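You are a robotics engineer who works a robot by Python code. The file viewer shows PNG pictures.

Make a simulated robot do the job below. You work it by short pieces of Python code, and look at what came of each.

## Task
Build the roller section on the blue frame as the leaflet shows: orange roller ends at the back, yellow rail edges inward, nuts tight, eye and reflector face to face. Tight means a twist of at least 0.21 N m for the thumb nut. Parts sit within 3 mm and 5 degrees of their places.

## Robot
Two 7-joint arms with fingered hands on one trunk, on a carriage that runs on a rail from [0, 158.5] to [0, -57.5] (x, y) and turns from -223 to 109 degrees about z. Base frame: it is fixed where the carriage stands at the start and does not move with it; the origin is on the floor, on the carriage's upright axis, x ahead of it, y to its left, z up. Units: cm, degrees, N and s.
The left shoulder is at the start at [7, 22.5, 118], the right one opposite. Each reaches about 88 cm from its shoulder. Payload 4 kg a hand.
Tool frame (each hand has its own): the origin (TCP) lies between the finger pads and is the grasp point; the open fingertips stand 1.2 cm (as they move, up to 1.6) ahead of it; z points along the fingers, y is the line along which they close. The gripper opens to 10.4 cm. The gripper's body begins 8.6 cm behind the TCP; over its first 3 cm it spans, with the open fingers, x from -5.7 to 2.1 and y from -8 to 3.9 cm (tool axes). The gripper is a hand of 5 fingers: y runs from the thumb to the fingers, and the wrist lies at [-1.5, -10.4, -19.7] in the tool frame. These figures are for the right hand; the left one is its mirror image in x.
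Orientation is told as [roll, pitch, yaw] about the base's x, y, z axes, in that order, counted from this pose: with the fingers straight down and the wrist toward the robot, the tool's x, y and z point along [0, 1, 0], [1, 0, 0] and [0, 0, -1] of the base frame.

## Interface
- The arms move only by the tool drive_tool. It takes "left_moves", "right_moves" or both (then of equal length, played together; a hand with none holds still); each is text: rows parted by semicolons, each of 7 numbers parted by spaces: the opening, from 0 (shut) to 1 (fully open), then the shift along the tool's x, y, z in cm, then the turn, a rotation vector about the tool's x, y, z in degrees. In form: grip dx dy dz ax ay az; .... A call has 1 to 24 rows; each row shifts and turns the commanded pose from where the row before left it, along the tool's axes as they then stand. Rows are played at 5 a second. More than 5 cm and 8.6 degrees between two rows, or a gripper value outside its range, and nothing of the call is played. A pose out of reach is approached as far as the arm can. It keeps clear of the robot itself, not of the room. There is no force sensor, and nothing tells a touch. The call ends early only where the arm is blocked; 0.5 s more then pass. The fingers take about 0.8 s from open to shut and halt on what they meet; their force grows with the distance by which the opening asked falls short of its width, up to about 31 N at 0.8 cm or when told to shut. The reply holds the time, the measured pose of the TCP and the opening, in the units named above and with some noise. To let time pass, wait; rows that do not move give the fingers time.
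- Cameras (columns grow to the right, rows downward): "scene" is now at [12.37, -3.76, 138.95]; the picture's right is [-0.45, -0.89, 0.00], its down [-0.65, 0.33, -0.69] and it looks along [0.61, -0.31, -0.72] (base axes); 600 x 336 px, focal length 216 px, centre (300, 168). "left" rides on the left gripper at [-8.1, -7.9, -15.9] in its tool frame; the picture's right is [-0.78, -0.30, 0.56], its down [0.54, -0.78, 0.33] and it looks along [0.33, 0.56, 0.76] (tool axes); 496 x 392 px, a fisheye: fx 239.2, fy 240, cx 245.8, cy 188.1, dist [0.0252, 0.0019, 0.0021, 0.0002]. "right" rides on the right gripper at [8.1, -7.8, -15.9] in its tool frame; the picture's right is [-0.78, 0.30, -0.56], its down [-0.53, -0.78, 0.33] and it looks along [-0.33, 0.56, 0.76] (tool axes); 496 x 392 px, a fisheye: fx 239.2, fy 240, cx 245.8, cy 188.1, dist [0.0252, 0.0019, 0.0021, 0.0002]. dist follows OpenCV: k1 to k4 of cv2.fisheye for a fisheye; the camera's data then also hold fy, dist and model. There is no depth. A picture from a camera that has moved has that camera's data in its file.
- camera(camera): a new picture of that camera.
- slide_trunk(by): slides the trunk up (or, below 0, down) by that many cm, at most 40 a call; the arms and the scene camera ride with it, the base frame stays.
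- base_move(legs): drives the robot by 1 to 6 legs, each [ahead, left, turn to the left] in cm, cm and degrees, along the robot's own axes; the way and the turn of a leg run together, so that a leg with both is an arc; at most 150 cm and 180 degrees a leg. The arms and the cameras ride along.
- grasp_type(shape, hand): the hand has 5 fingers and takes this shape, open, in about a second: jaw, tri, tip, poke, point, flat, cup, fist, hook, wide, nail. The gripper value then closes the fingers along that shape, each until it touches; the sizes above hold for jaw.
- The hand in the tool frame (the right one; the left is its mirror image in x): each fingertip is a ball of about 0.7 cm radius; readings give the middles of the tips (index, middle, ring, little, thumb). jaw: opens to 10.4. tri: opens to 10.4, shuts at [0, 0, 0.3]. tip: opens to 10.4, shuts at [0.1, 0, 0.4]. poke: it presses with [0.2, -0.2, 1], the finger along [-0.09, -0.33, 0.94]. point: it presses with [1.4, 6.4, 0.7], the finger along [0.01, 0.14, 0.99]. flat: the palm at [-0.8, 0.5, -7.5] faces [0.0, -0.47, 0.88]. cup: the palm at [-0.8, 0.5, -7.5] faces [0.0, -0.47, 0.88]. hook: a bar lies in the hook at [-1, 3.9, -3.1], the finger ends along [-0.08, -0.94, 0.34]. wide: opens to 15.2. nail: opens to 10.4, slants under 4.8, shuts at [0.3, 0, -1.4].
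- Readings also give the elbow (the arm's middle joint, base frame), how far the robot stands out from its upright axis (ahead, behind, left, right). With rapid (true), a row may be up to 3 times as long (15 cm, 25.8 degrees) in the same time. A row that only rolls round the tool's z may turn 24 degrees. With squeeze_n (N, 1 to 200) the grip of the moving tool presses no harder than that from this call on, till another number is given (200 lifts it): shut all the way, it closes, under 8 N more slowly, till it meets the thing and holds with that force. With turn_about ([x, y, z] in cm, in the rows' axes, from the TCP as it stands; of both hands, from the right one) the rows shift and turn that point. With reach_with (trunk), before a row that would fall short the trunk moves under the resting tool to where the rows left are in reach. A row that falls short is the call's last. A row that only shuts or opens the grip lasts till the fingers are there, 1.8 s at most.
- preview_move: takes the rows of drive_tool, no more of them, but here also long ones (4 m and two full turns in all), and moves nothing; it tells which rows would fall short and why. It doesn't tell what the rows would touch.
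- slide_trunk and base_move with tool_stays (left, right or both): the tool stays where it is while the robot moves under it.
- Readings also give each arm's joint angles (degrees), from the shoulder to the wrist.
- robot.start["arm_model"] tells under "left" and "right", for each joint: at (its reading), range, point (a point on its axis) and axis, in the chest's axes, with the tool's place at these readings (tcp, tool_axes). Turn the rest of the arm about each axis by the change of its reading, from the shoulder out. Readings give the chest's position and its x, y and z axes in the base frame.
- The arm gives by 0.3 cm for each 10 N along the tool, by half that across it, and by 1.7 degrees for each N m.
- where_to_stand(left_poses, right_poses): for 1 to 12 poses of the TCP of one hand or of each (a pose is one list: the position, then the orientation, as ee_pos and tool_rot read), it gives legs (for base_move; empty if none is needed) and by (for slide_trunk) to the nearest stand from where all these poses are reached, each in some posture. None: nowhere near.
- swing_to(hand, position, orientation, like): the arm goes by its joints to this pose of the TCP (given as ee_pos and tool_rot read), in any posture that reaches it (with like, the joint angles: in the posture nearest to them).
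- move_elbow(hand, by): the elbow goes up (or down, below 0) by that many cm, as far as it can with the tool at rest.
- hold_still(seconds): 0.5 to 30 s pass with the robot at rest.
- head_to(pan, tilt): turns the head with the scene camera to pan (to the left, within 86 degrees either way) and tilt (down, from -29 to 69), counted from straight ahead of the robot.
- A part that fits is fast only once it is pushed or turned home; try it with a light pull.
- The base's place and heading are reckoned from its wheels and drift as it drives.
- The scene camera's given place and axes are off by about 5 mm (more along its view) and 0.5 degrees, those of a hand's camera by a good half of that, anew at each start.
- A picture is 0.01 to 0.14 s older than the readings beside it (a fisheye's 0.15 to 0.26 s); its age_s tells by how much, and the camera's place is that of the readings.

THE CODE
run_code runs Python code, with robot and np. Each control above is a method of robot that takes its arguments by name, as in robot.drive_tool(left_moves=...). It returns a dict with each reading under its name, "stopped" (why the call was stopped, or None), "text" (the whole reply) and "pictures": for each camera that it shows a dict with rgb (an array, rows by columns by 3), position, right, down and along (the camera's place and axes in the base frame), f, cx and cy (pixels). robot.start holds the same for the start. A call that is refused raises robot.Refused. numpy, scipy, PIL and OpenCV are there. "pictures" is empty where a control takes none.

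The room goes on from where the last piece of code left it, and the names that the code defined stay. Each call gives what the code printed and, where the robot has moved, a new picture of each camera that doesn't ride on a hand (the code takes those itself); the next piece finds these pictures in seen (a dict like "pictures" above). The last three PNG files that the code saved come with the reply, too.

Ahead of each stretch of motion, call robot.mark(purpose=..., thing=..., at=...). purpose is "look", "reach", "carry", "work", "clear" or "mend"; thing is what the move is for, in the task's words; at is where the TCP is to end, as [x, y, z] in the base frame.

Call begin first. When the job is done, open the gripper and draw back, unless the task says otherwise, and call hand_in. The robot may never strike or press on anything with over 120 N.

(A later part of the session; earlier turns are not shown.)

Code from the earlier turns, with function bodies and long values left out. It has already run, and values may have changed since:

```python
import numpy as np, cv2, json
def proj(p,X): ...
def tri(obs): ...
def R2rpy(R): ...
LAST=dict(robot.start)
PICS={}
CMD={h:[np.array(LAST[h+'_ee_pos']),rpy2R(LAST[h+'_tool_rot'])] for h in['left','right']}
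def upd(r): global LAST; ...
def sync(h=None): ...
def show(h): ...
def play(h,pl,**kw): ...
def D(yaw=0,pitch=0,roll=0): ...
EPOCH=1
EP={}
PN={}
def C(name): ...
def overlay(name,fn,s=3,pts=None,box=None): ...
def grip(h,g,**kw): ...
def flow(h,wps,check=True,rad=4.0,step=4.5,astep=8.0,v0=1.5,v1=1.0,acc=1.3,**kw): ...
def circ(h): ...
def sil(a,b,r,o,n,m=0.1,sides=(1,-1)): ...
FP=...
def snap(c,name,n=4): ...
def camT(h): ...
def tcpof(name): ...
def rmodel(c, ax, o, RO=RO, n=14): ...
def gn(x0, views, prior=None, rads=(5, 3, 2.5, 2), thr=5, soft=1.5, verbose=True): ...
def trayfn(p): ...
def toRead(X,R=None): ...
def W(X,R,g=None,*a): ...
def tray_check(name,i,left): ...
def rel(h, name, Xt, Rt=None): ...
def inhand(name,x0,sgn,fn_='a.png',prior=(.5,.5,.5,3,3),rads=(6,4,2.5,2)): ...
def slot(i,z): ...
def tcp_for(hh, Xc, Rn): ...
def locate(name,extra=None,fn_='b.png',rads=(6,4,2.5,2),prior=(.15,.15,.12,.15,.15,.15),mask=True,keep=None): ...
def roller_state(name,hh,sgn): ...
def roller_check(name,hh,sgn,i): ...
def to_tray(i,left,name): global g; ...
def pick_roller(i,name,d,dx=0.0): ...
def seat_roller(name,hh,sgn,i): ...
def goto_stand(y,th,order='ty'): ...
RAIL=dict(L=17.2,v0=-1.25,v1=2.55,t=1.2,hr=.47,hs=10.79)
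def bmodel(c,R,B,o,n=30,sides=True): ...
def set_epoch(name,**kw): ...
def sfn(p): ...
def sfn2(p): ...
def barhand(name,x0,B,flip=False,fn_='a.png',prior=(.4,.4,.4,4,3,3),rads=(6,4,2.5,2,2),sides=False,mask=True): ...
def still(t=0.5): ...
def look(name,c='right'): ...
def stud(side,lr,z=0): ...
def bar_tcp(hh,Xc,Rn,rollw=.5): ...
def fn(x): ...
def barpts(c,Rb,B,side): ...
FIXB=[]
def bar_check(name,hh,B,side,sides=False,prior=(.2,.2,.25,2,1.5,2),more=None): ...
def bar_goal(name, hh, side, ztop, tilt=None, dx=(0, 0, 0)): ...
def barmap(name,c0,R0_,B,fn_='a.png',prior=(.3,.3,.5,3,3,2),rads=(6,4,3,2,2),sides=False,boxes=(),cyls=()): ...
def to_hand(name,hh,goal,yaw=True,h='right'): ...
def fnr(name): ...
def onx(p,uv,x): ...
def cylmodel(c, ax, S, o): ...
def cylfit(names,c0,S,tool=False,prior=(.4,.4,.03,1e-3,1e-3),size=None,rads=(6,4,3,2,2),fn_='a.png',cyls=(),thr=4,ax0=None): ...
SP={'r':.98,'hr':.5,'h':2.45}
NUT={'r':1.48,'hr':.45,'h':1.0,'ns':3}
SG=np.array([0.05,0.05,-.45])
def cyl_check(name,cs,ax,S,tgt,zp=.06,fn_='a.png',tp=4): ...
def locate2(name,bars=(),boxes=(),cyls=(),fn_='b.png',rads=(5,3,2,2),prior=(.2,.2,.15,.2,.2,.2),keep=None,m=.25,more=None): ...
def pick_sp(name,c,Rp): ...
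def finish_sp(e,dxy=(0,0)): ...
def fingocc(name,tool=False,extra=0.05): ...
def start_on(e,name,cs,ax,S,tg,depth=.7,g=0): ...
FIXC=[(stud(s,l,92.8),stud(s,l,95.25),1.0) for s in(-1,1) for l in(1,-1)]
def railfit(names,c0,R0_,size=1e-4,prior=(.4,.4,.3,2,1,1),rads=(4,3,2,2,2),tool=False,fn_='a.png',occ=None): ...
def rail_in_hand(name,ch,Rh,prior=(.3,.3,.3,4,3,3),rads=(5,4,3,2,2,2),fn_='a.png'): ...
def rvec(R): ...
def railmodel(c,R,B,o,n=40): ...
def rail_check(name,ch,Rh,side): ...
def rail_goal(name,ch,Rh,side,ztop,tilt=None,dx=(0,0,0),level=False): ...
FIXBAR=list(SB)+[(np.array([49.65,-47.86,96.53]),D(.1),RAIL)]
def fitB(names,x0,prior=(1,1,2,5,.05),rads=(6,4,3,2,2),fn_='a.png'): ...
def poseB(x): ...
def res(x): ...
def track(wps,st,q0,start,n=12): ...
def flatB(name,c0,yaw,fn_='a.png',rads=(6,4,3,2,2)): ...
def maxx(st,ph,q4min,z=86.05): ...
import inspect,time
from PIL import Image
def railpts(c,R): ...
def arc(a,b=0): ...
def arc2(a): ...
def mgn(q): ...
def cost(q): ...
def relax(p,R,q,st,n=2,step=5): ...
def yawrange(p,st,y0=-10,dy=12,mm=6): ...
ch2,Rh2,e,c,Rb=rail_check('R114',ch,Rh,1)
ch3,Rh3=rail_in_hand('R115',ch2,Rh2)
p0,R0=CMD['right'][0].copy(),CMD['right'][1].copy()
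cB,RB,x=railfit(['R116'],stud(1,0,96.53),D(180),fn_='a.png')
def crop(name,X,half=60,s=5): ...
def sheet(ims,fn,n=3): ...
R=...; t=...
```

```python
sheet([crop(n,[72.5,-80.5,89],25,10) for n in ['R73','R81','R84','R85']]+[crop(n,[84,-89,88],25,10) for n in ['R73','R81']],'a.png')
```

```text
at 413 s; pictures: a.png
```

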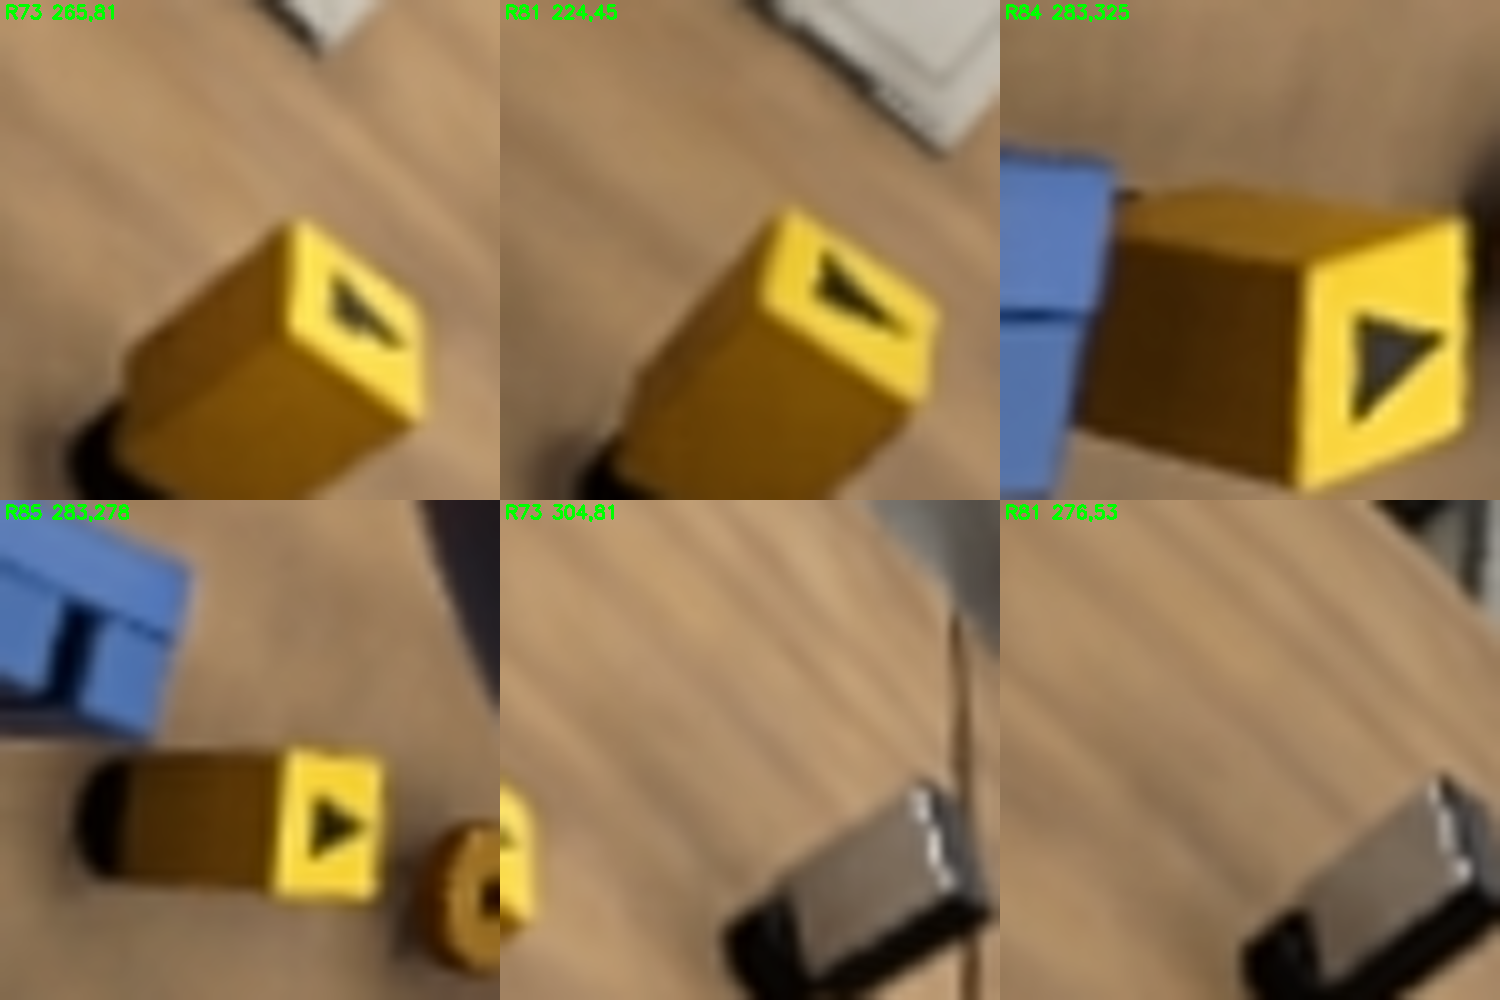

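```python
def pk(n,o,xy,s=10): return (C(n),o[0]+(xy[0]+.5)/s-.5,o[1]+(xy[1]+.5)/s-.5)
O={'R73':(265,81),'R81':(224,45),'R84':(283,325),'R85':(283,278)}
Q={'R73':[(296,215),(288,330),(422,425),(425,312)],'R81':[(288,204),(260,300),(422,408),(440,312)],'R84':[(308,268),(300,492),(465,428),(468,215)],'R85':[(283,245),(275,398),(380,403),(383,255)]}
EC=[]
for i in range(4):
    X,r=tri([pk(n,O[n],Q[n][i]) for n in O]); EC.append(X); print(X.round(2),r)
EC=np.array(EC); print(EC.mean(0).round(2),[np.linalg.norm(EC[i]-EC[(i+1)%4]).round(2) for i in range(4)],np.degrees(np.arctan2(*((EC[2]+EC[3]-EC[0]-EC[1])[[1,0]]))))
NP={}
for k,c0,ns in (('n1',(64.81,-78.04),['R73','R78','R81','R85','R86','R116']),('n2',(60.03,-77.33),['R73','R85','R86','R116']),('n3',(72.4,-91.3),['R81','R84','R85','R86']),('n4',(62.2,-90.5),['R85','R86','R87','R116'])):
    NP[k],_=cylfit(ns,[*c0,86.2],NUT,prior=(.5,.5,.2,1e-3,1e-3),size=(.1,.1,.2) if k in('n1','n2') else None,fn_=None)
sheet([crop(n,[64,-94,88],75,5) for n in ['R85','R116','R93','R72']],'a.png',2)
```

```text
[ 72.51 -80.36  89.86] [[-0.4, -0.1], [-0.1, 0.0], [0.2, -0.4], [0.3, 0.3]]
[ 70.14 -80.79  89.87] [[-0.0, -0.0], [0.2, 0.2], [0.2, 0.6], [-0.2, -0.4]]
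[ 70.62 -83.27  89.9 ] [[0.3, 0.2], [0.4, -0.1], [0.2, 0.6], [-0.6, -0.4]]
[ 73.02 -82.88  89.83] [[-0.3, 0.1], [0.1, -0.2], [0.2, -0.4], [0.1, 0.3]]
[ 71.57 -81.82  89.86] [np.float64(2.41), np.float64(2.53), np.float64(2.43), np.float64(2.57)] -78.80092086656155
cyl top [ 64.54 -77.95  86.43] bottom [ 64.54 -77.95  85.46] tilt [-0. -0.] n 58 res 0.24 {'r': 1.44, 'hr': 0.43, 'h': 0.96}
cyl top [ 59.81 -77.23  86.44] bottom [ 59.81 -77.23  86.4 ] tilt [-0.  0.] n 60 res 0.26 {'r': 1.44, 'hr': 0.43, 'h': 0.04}
cyl top [ 72.3  -91.21  86.39] bottom [ 72.3  -91.21  85.39] tilt [0. 0.] n 59 res 0.2 
cyl top [ 62.11 -90.9   86.04] bottom [ 62.11 -90.9   85.04] tilt [-0.  0.] n 59 res 0.31
at 413 s; pictures: a.png
```

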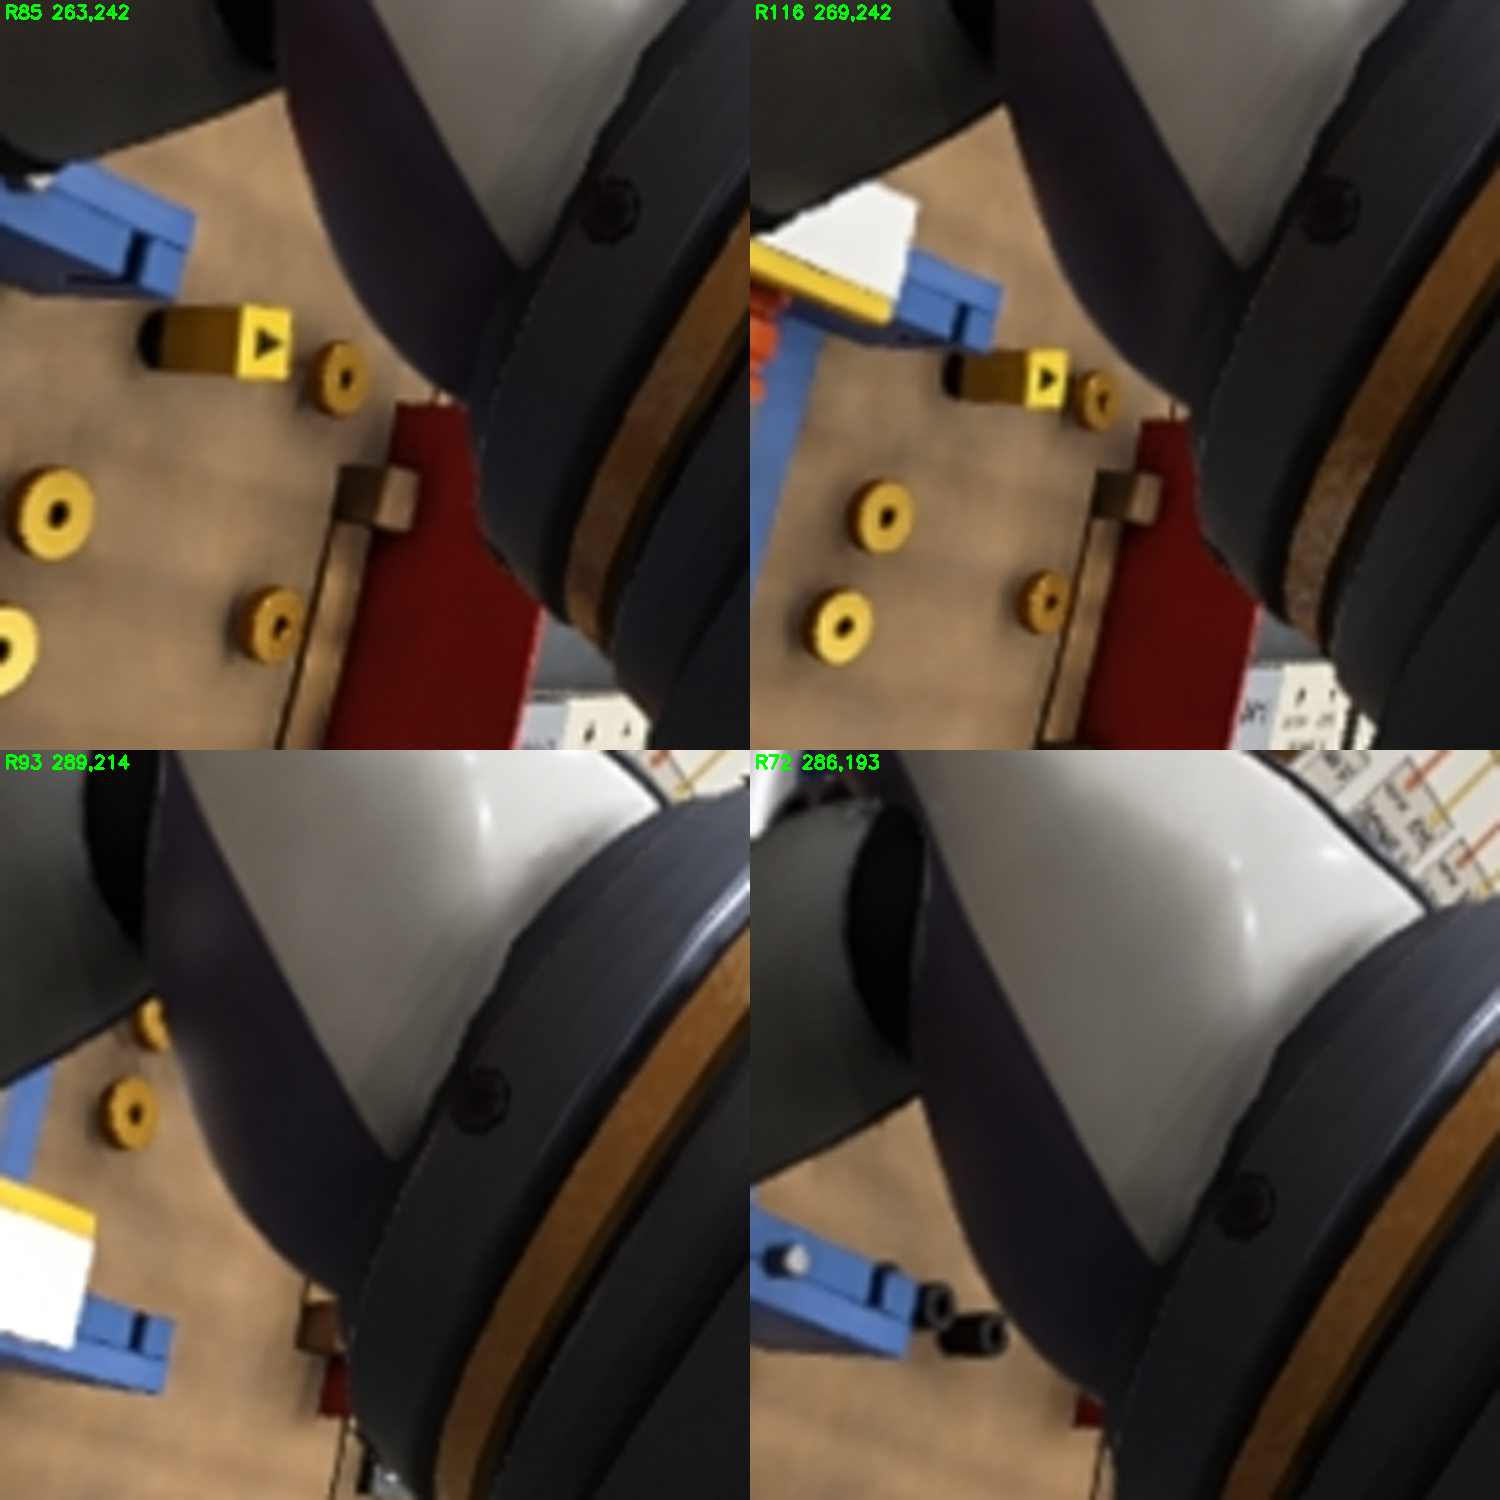

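```python
print([n for n in PICS if not n.startswith('R')])
cands=[]
for n in PICS:
    p=C(n); 
    if p['cam']=='scene':
        X=np.array([[50,-96,90],[74,-96,90],[62,-96,93],[62,-96,87]],float); uv=np.round(proj(p,X)).astype(int)
        if (uv>=0).all() and (uv[:,0]<600).all() and (uv[:,1]<336).all():
            col=p['rgb'][uv[:,1],uv[:,0]].astype(int); red=((col[:,0]>col[:,1]*2)&(col[:,0]>40)).sum(); print(n,p['position'].round(0),uv[2],red)
sheet([crop(n,[64,-95,90],100,3) for n in ['R73','R78','R81','R84','R85','R87']],'a.png',3)
```

```text
['S0', 'L0', 'S1', 'L1', 'S2', 'L2', 'S55', 'S64', 'L64', 'S78', 'S108', 'S116']
S0 [ 12.  -4. 139.] [440  94] 3
S1 [ 13. -25. 139.] [403 107] 3
S2 [ 13. -25. 139.] [403 107] 3
S55 [ 13. -21. 139.] [557 159] 3
S64 [ 12. -21. 139.] [555 159] 3
S78 [ 13. -46. 139.] [361 122] 2
S116 [ 13. -44. 150.] [433 168] 0
at 413 s; pictures: a.png
```

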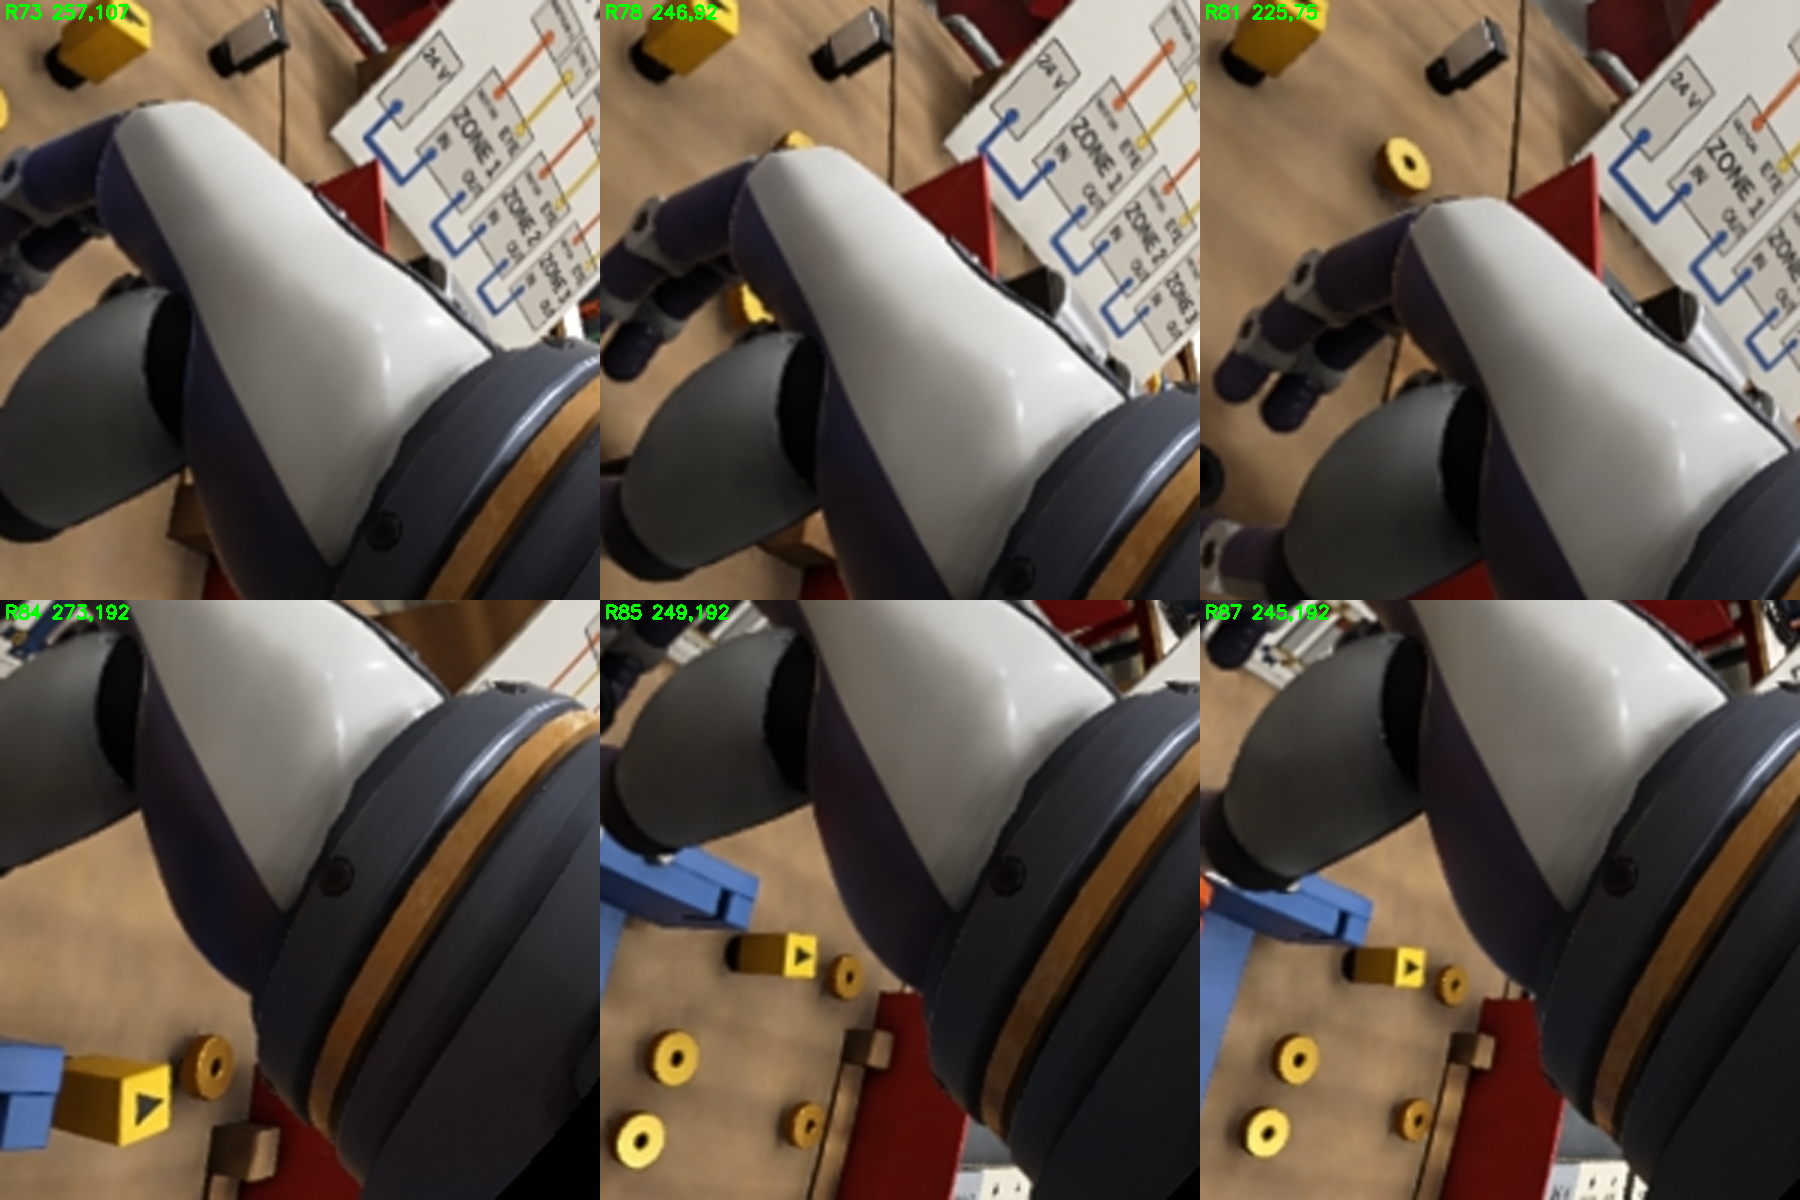

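```python
sheet([crop(n,[62,-95,89],40,8) for n in ['S1','S55','S78','S0']],'a.png',2)
X,r=tri([pk('R73',(257,107),(378,158),3),pk('R78',(246,92),(985-600,152),3),pk('R81',(225,75),(1592-1200,153),3)]); print(X,r)
X,r=tri([pk('R85',(263,242),(398,403),5),pk('R116',(269,242),(1141-750,421),5),pk('R84',(273,192),(255,1070-600),3)]); print(X,r)
```

```text
[ 71.93588474 -95.96867606  94.18779238] [[-0.2, 0.2], [-0.4, 0.3], [0.6, -0.6]]
[ 71.99259786 -95.32163832  86.18711202] [[-0.5, 0.4], [0.0, -0.3], [0.6, -0.2]]
at 413 s; pictures: a.png
```

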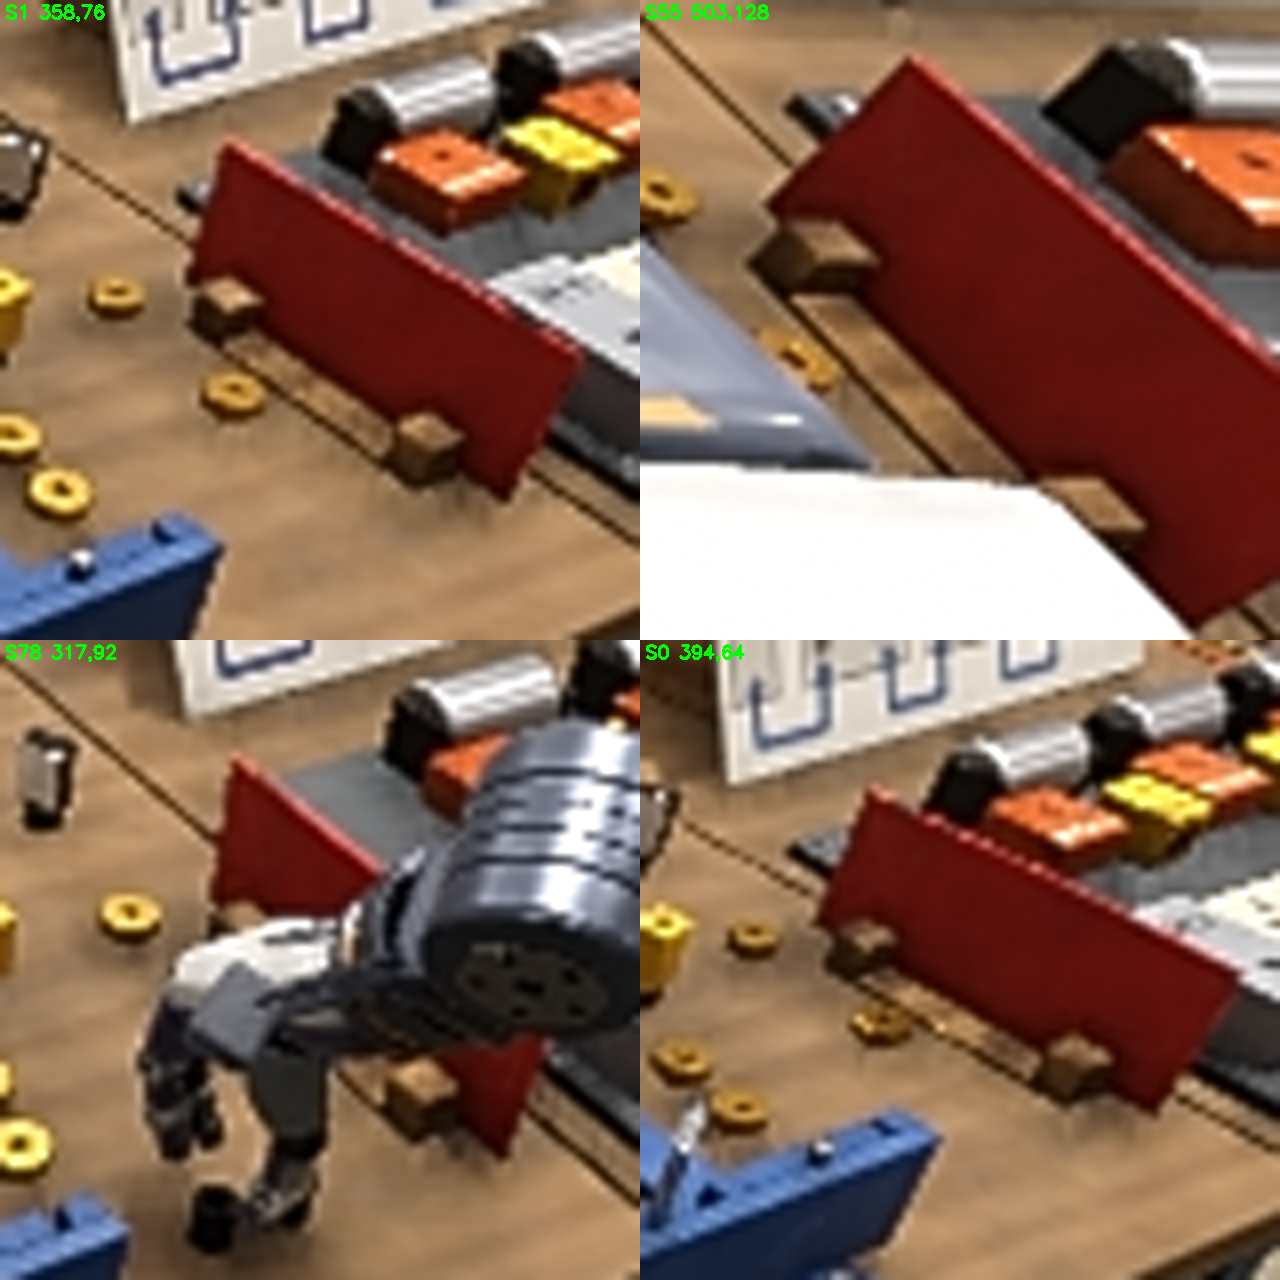

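```python
NUT.update(r=1.44,hr=0.43,h=0.96); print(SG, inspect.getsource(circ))
EP[EPOCH]=EP[EPOCH]+[PN['R116'][0],PN['R116'][1],0]; PN['R116'][:2]=0
NG=np.array([0,0.08,-0.1])
robot.mark(purpose='reach',thing='thumb nut',at=[64.5,-78.0,86.3])
flow('right',[W([66,-75,104],D(52),0.42,6),W([64.5,-78.0,88.7],D(70),0.39)],v1=0.7)
look('R117'); show('right'); print(LAST["right joints allow a turn about the tool's z of"])
locate2('R117',FIXBAR,FIXB,FIXC)
c,ax=cylfit('R117',NP['n1'],NUT,prior=(.4,.4,.03,1e-3,1e-3))
t,R=tcpof('R117'); print((R.T@(c-t)).round(2))
```

```text
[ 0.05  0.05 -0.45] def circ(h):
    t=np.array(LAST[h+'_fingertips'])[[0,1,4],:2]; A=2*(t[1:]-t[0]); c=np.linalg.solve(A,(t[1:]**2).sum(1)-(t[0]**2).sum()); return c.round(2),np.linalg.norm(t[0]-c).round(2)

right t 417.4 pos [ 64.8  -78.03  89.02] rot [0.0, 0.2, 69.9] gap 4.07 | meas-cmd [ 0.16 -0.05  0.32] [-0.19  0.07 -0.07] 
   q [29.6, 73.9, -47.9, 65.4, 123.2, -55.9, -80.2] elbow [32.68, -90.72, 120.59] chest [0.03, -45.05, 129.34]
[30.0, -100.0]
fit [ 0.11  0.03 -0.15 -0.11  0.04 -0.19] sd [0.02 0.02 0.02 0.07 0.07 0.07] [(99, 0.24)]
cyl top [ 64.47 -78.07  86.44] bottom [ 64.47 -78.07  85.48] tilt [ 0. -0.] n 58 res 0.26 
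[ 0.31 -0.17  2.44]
at 417 s; pictures: scene, b.png, a.png
```

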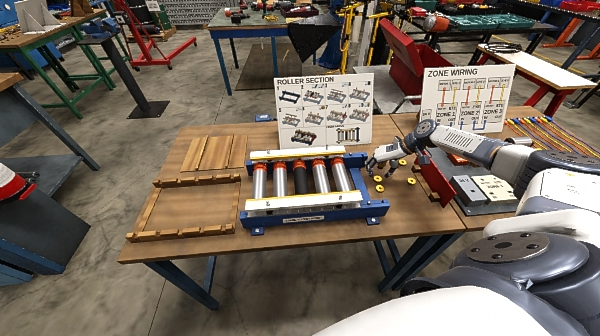

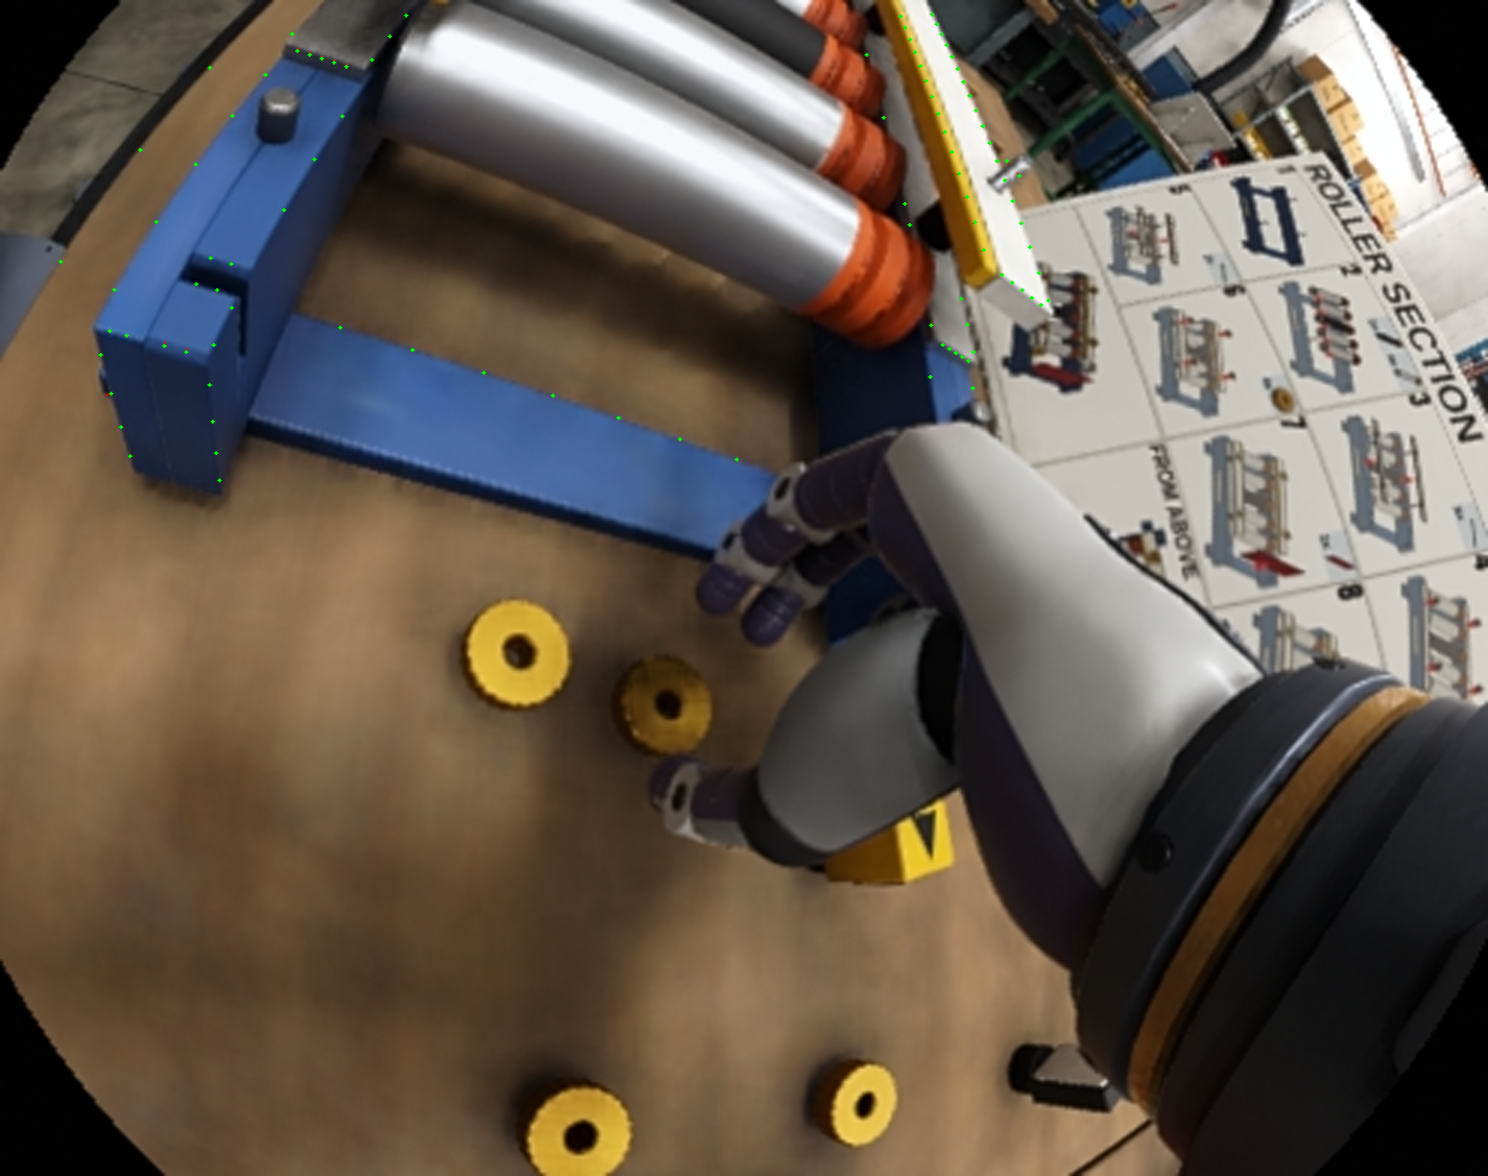

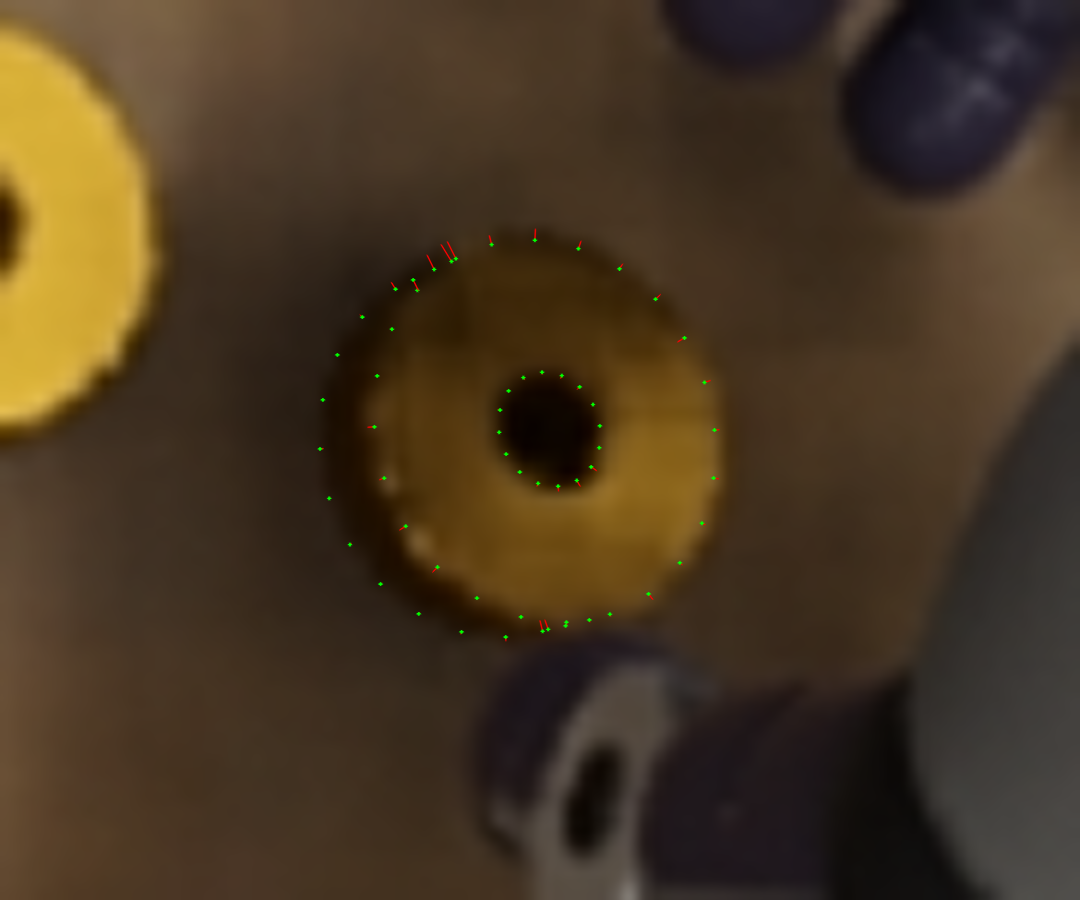

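```python
for k,ns in (('n1',['R117','R73','R78','R81','R85','R86']),('n2',['R117','R73','R85','R86','R116']),('n3',['R117','R81','R84','R85','R86']),('n4',['R117','R85','R86','R87','R116'])):
    NP[k],_=cylfit(ns,[*NP[k][:2],86.35],NUT,prior=(.5,.5,.2,1e-3,1e-3),size=(.1,.1,.01),fn_=None)
zt=86.38
c,ax=cylfit('R117',[*NP['n1'][:2],zt],NUT,prior=(.4,.4,.01,1e-3,1e-3),fn_=None)
Rp=D(70); x,R=rel('right','R117',c-Rp@NG,Rp)
flow('right',[(x,R,0.38)],step=1.2,v0=.6,v1=.3,acc=.4); show('right')
print(np.array(LAST['right_fingertips']).round(2))
```

```text
cyl top [ 64.55 -77.98  86.41] bottom [ 64.55 -77.98  85.45] tilt [-0. -0.] n 58 res 0.7 {'r': 1.45, 'hr': 0.43, 'h': 0.96}
cyl top [ 59.82 -77.28  86.39] bottom [ 59.82 -77.28  85.43] tilt [-0.  0.] n 58 res 0.29 {'r': 1.44, 'hr': 0.45, 'h': 0.96}
cyl top [ 72.31 -91.31  86.32] bottom [ 72.31 -91.31  85.37] tilt [-0.  0.] n 58 res 0.45 {'r': 1.47, 'hr': 0.39, 'h': 0.95}
cyl top [ 62.12 -90.53  86.33] bottom [ 62.12 -90.53  85.37] tilt [-0.  0.] n 50 res 0.37 {'r': 1.45, 'hr': 0.45, 'h': 0.96}
cyl top [ 64.51 -78.06  86.38] bottom [ 64.51 -78.06  85.42] tilt [ 0. -0.] n 58 res 0.27 
right t 418.8 pos [ 64.6  -78.    86.23] rot [0.1, -0.3, 70.4] gap 3.89 | meas-cmd [0.31 0.11 0.13] [0.04 0.13 0.23] 
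   q [27.6, 71.2, -47.4, 62.0, 124.3, -55.4, -84.1] elbow [33.28, -90.14, 118.98] chest [0.03, -45.05, 129.34]
[[ 0.93  2.72  0.39]
 [-0.92  2.72  0.41]
 [-2.5  -0.68 -5.46]
 [-3.63 -0.81 -6.24]
 [-0.1  -2.8   0.33]]
at 419 s; pictures: scene
```

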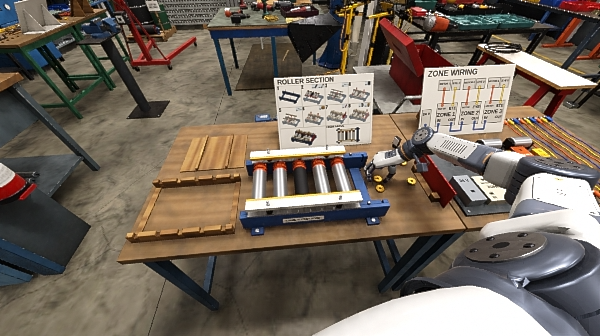

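```python
x0,R0_=CMD['right'][0].copy(),CMD['right'][1].copy()
play('right',[(x0+[0,0,0.15],R0_,0.33)])
grip('right',0,squeeze_n=8); show('right'); print(circ('right'),np.array(LAST['right_fingertips']).round(2)[[0,1,4]])
look('R118'); locate2('R118',FIXBAR,FIXB,FIXC,fn_=None); t,R=tcpof('R118'); print(t.round(2))
cs,ax=cylfit('R118',[0,0.05,t[2]-zt],NUT,tool=True,prior=(.3,.3,.02,2,2))
```

```text
right t 421.0 pos [ 64.51 -78.24  86.46] rot [0.1, -0.3, 70.4] gap 2.22 | meas-cmd [ 0.22 -0.13  0.21] [0.04 0.13 0.23] 
   q [27.6, 71.4, -47.4, 62.1, 124.4, -55.5, -84.1] elbow [33.14, -90.2, 118.98] chest [0.02, -45.05, 129.34]
(array([0.13, 0.1 ]), np.float64(2.02)) [[ 0.91  1.96  0.43]
 [-0.84  1.87  0.42]
 [ 0.   -1.91  0.26]]
fit [ 0.1   0.11 -0.06 -0.08  0.11 -0.07] sd [0.02 0.02 0.02 0.06 0.07 0.07] [(98, 0.24)]
[ 64.48 -78.13  86.32]
cyl top [ 0.04  0.05 -0.07] bottom [0.01 0.09 0.89] tilt [-2.6 -1.7] n 52 res 0.18
at 421 s; pictures: scene, a.png
```

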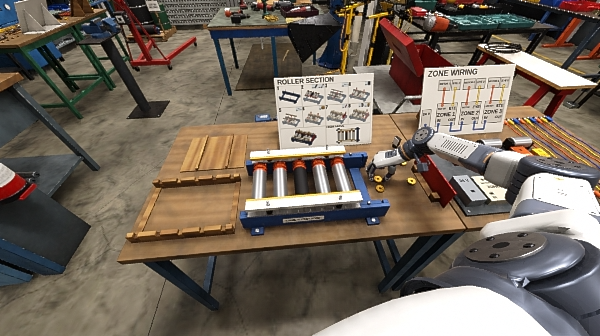

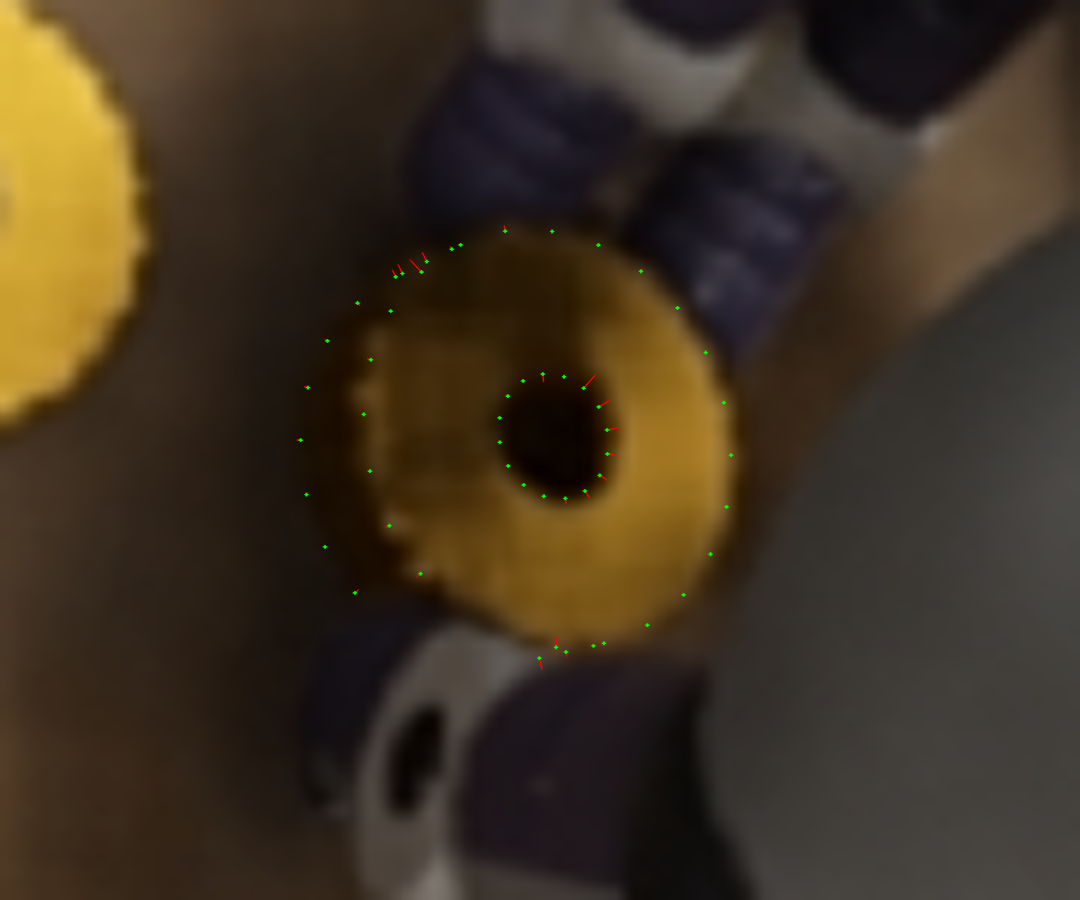

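```python
NH=1.63
def nut_hover(side,lr,cs,yaw,gap=0.45):
    Rp=D(yaw); return stud(side,lr,FP['sz']+gap+NH)-Rp@cs,Rp
X,Rp=nut_hover(1,-1,cs,90)
robot.mark(purpose='carry',thing='thumb nut',at=[float(v) for v in X.round(1)])
x0=CMD['right'][0].copy()
flow('right',[(x0+[0.3,1,15.5],D(78),0,7),W(X+[-0.3,-1.0,1.2],Rp,0,1),W(X+[0,0,0.1],Rp,0)],v0=0.8,v1=0.5)
look('R119'); show('right'); print(LAST["right joints allow a turn about the tool's z of"])
def nut_check(name,cs,tg,zp=.04,fn_='a.png',tp=1.5):
    cs,ax=cylfit(name,cs,NUT,tool=True,prior=(.2,.2,zp,tp,tp),rads=(4,3,2,2),fn_=fn_)
    t,R=tcpof(name); oc=[(t+R@cs,t+R@(cs+[0,0,NH]),NUT['r'])]
    locate2(name,FIXBAR,FIXB,FIXC+oc); t,R=tcpof(name)
    top=t+R@cs; e=top-[0,0,NH]-tg
    print('PN',PN[name].round(2),'bottom-target',e.round(2),'tool',R2rpy(R).round(1)); return cs,e
cs,e=nut_check('R119',cs,stud(1,-1,FP['sz']))
```

```text
right t 424.7 pos [ 72.73 -58.58 100.6 ] rot [-0.2, -0.2, 90.0] gap 2.39 | meas-cmd [0.16 0.09 0.14] [ 0.2  -0.2   0.03] 
   q [60.6, 49.7, -49.0, 55.9, 99.7, -80.5, -71.4] elbow [43.43, -78.64, 119.26] chest [-0.0, -45.06, 129.34]
[220.0, -30.0]
cyl top [ 0.03  0.07 -0.08] bottom [0.04 0.1  0.88] tilt [-1.6  1. ] n 51 res 0.31 
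fit [ 0.13  0.06 -0.02 -0.2   0.02 -0.  ] sd [0.02 0.02 0.03 0.06 0.09 0.03] [(129, 0.53)]
PN [ 0.13  0.06 -0.02 -0.2   0.02 -0.  ] bottom-target [0.35 0.11 0.71] tool [-0.2  0.1 89.9]
at 425 s; pictures: scene, a.png, b.png
```

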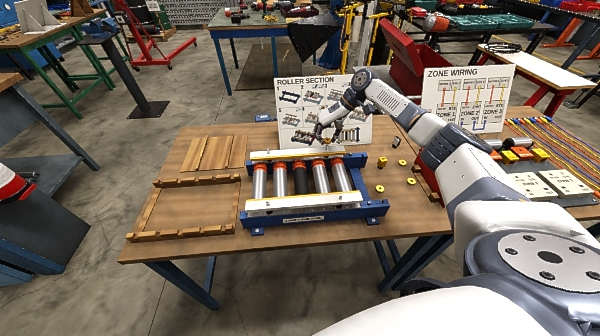

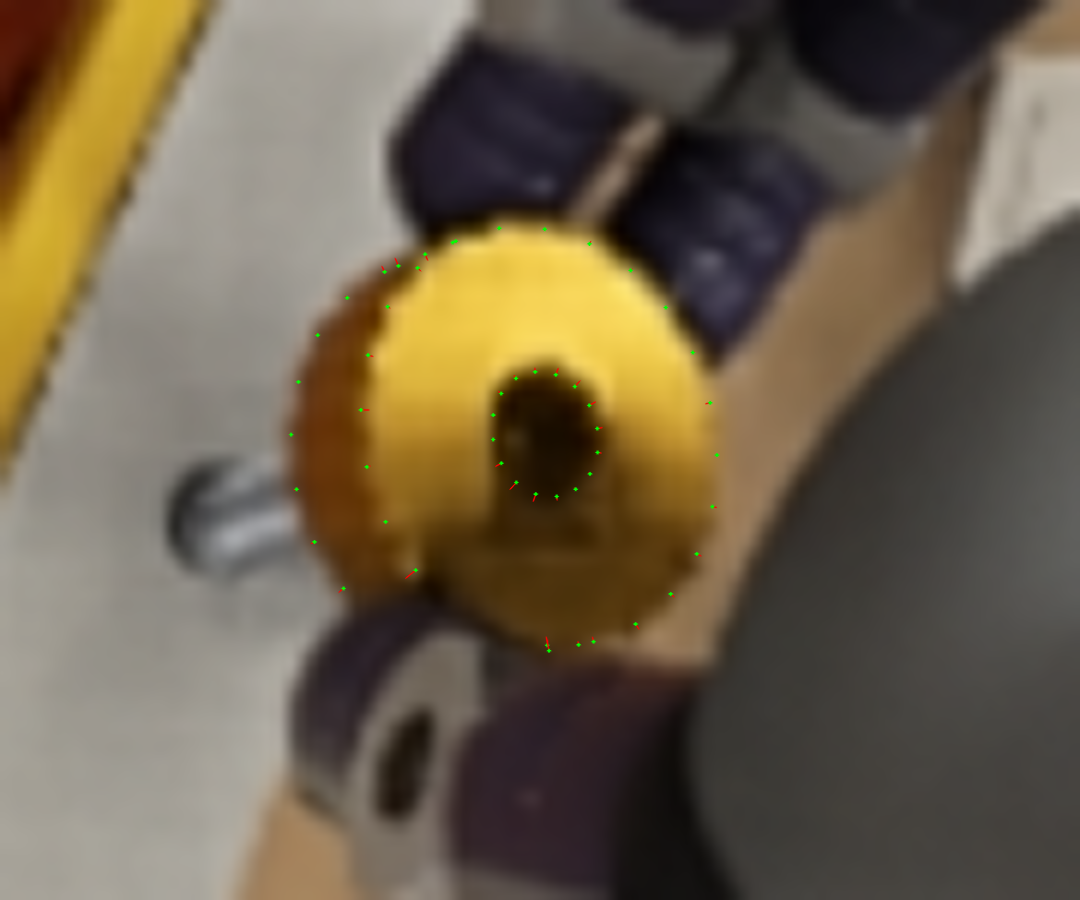

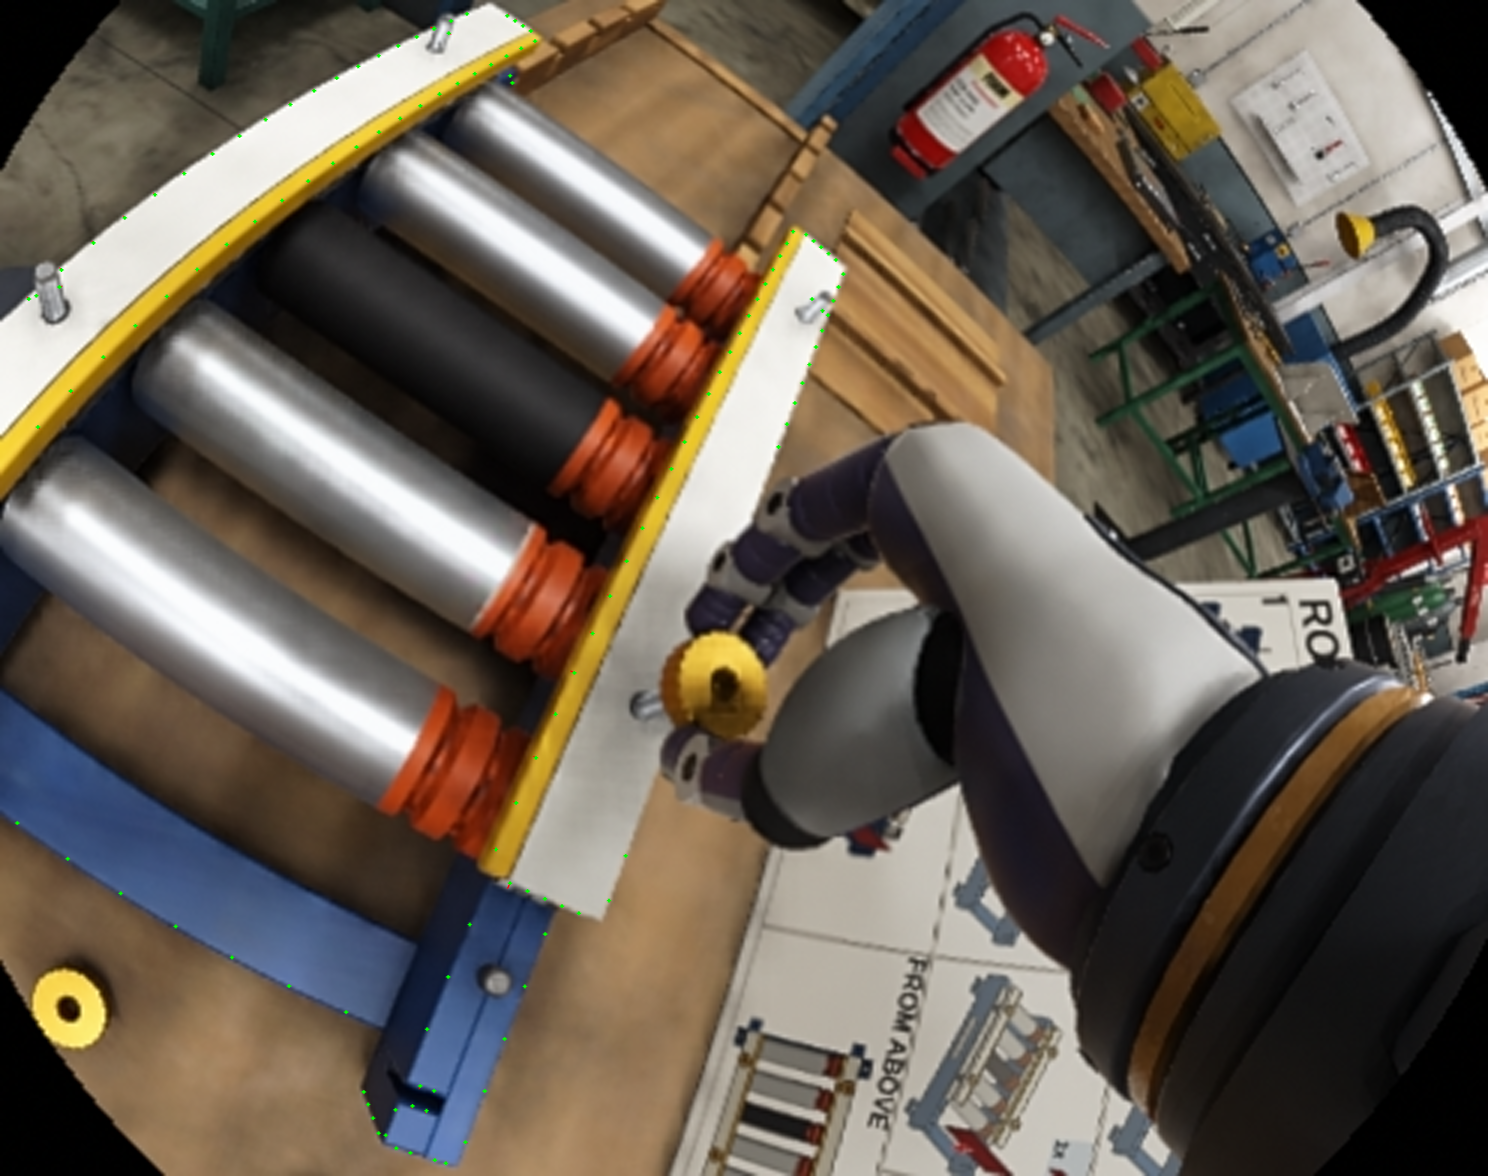

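```python
def circpts(c,r,n=40): 
    a=np.linspace(0,2*np.pi,n); return np.array(c)+r*np.stack([np.cos(a),np.sin(a),0*a],1)
s0=stud(1,-1,96.56); o=C('R119')['position']
P={'h':circpts(s0,.45),'t':circpts(stud(1,-1,98.35),.3)}
for i,(X_,T_) in enumerate(sil(s0,stud(1,-1,98.0),.38,o,5,0.)): P['s%d'%i]=X_
overlay('R119','a.png',14,P,(195,200,265,260))
P={}
for sd,lr in((1,1),(-1,1),(-1,-1)):
    P['h%d%d'%(sd,lr)]=circpts(stud(sd,lr,96.56),.45); P['t%d%d'%(sd,lr)]=circpts(stud(sd,lr,98.35),.3)
P['pin']=circpts([72.39,-68.25,93.25],.35)
for j,(c_,R_,B_) in enumerate(FIXBAR[2:]):
    P['r%d'%j]=railpts(c_,R_)['t']
overlay('R119','b.png',4,P,(0,0,330,392))
```

```text
at 425 s; pictures: a.png, b.png
```

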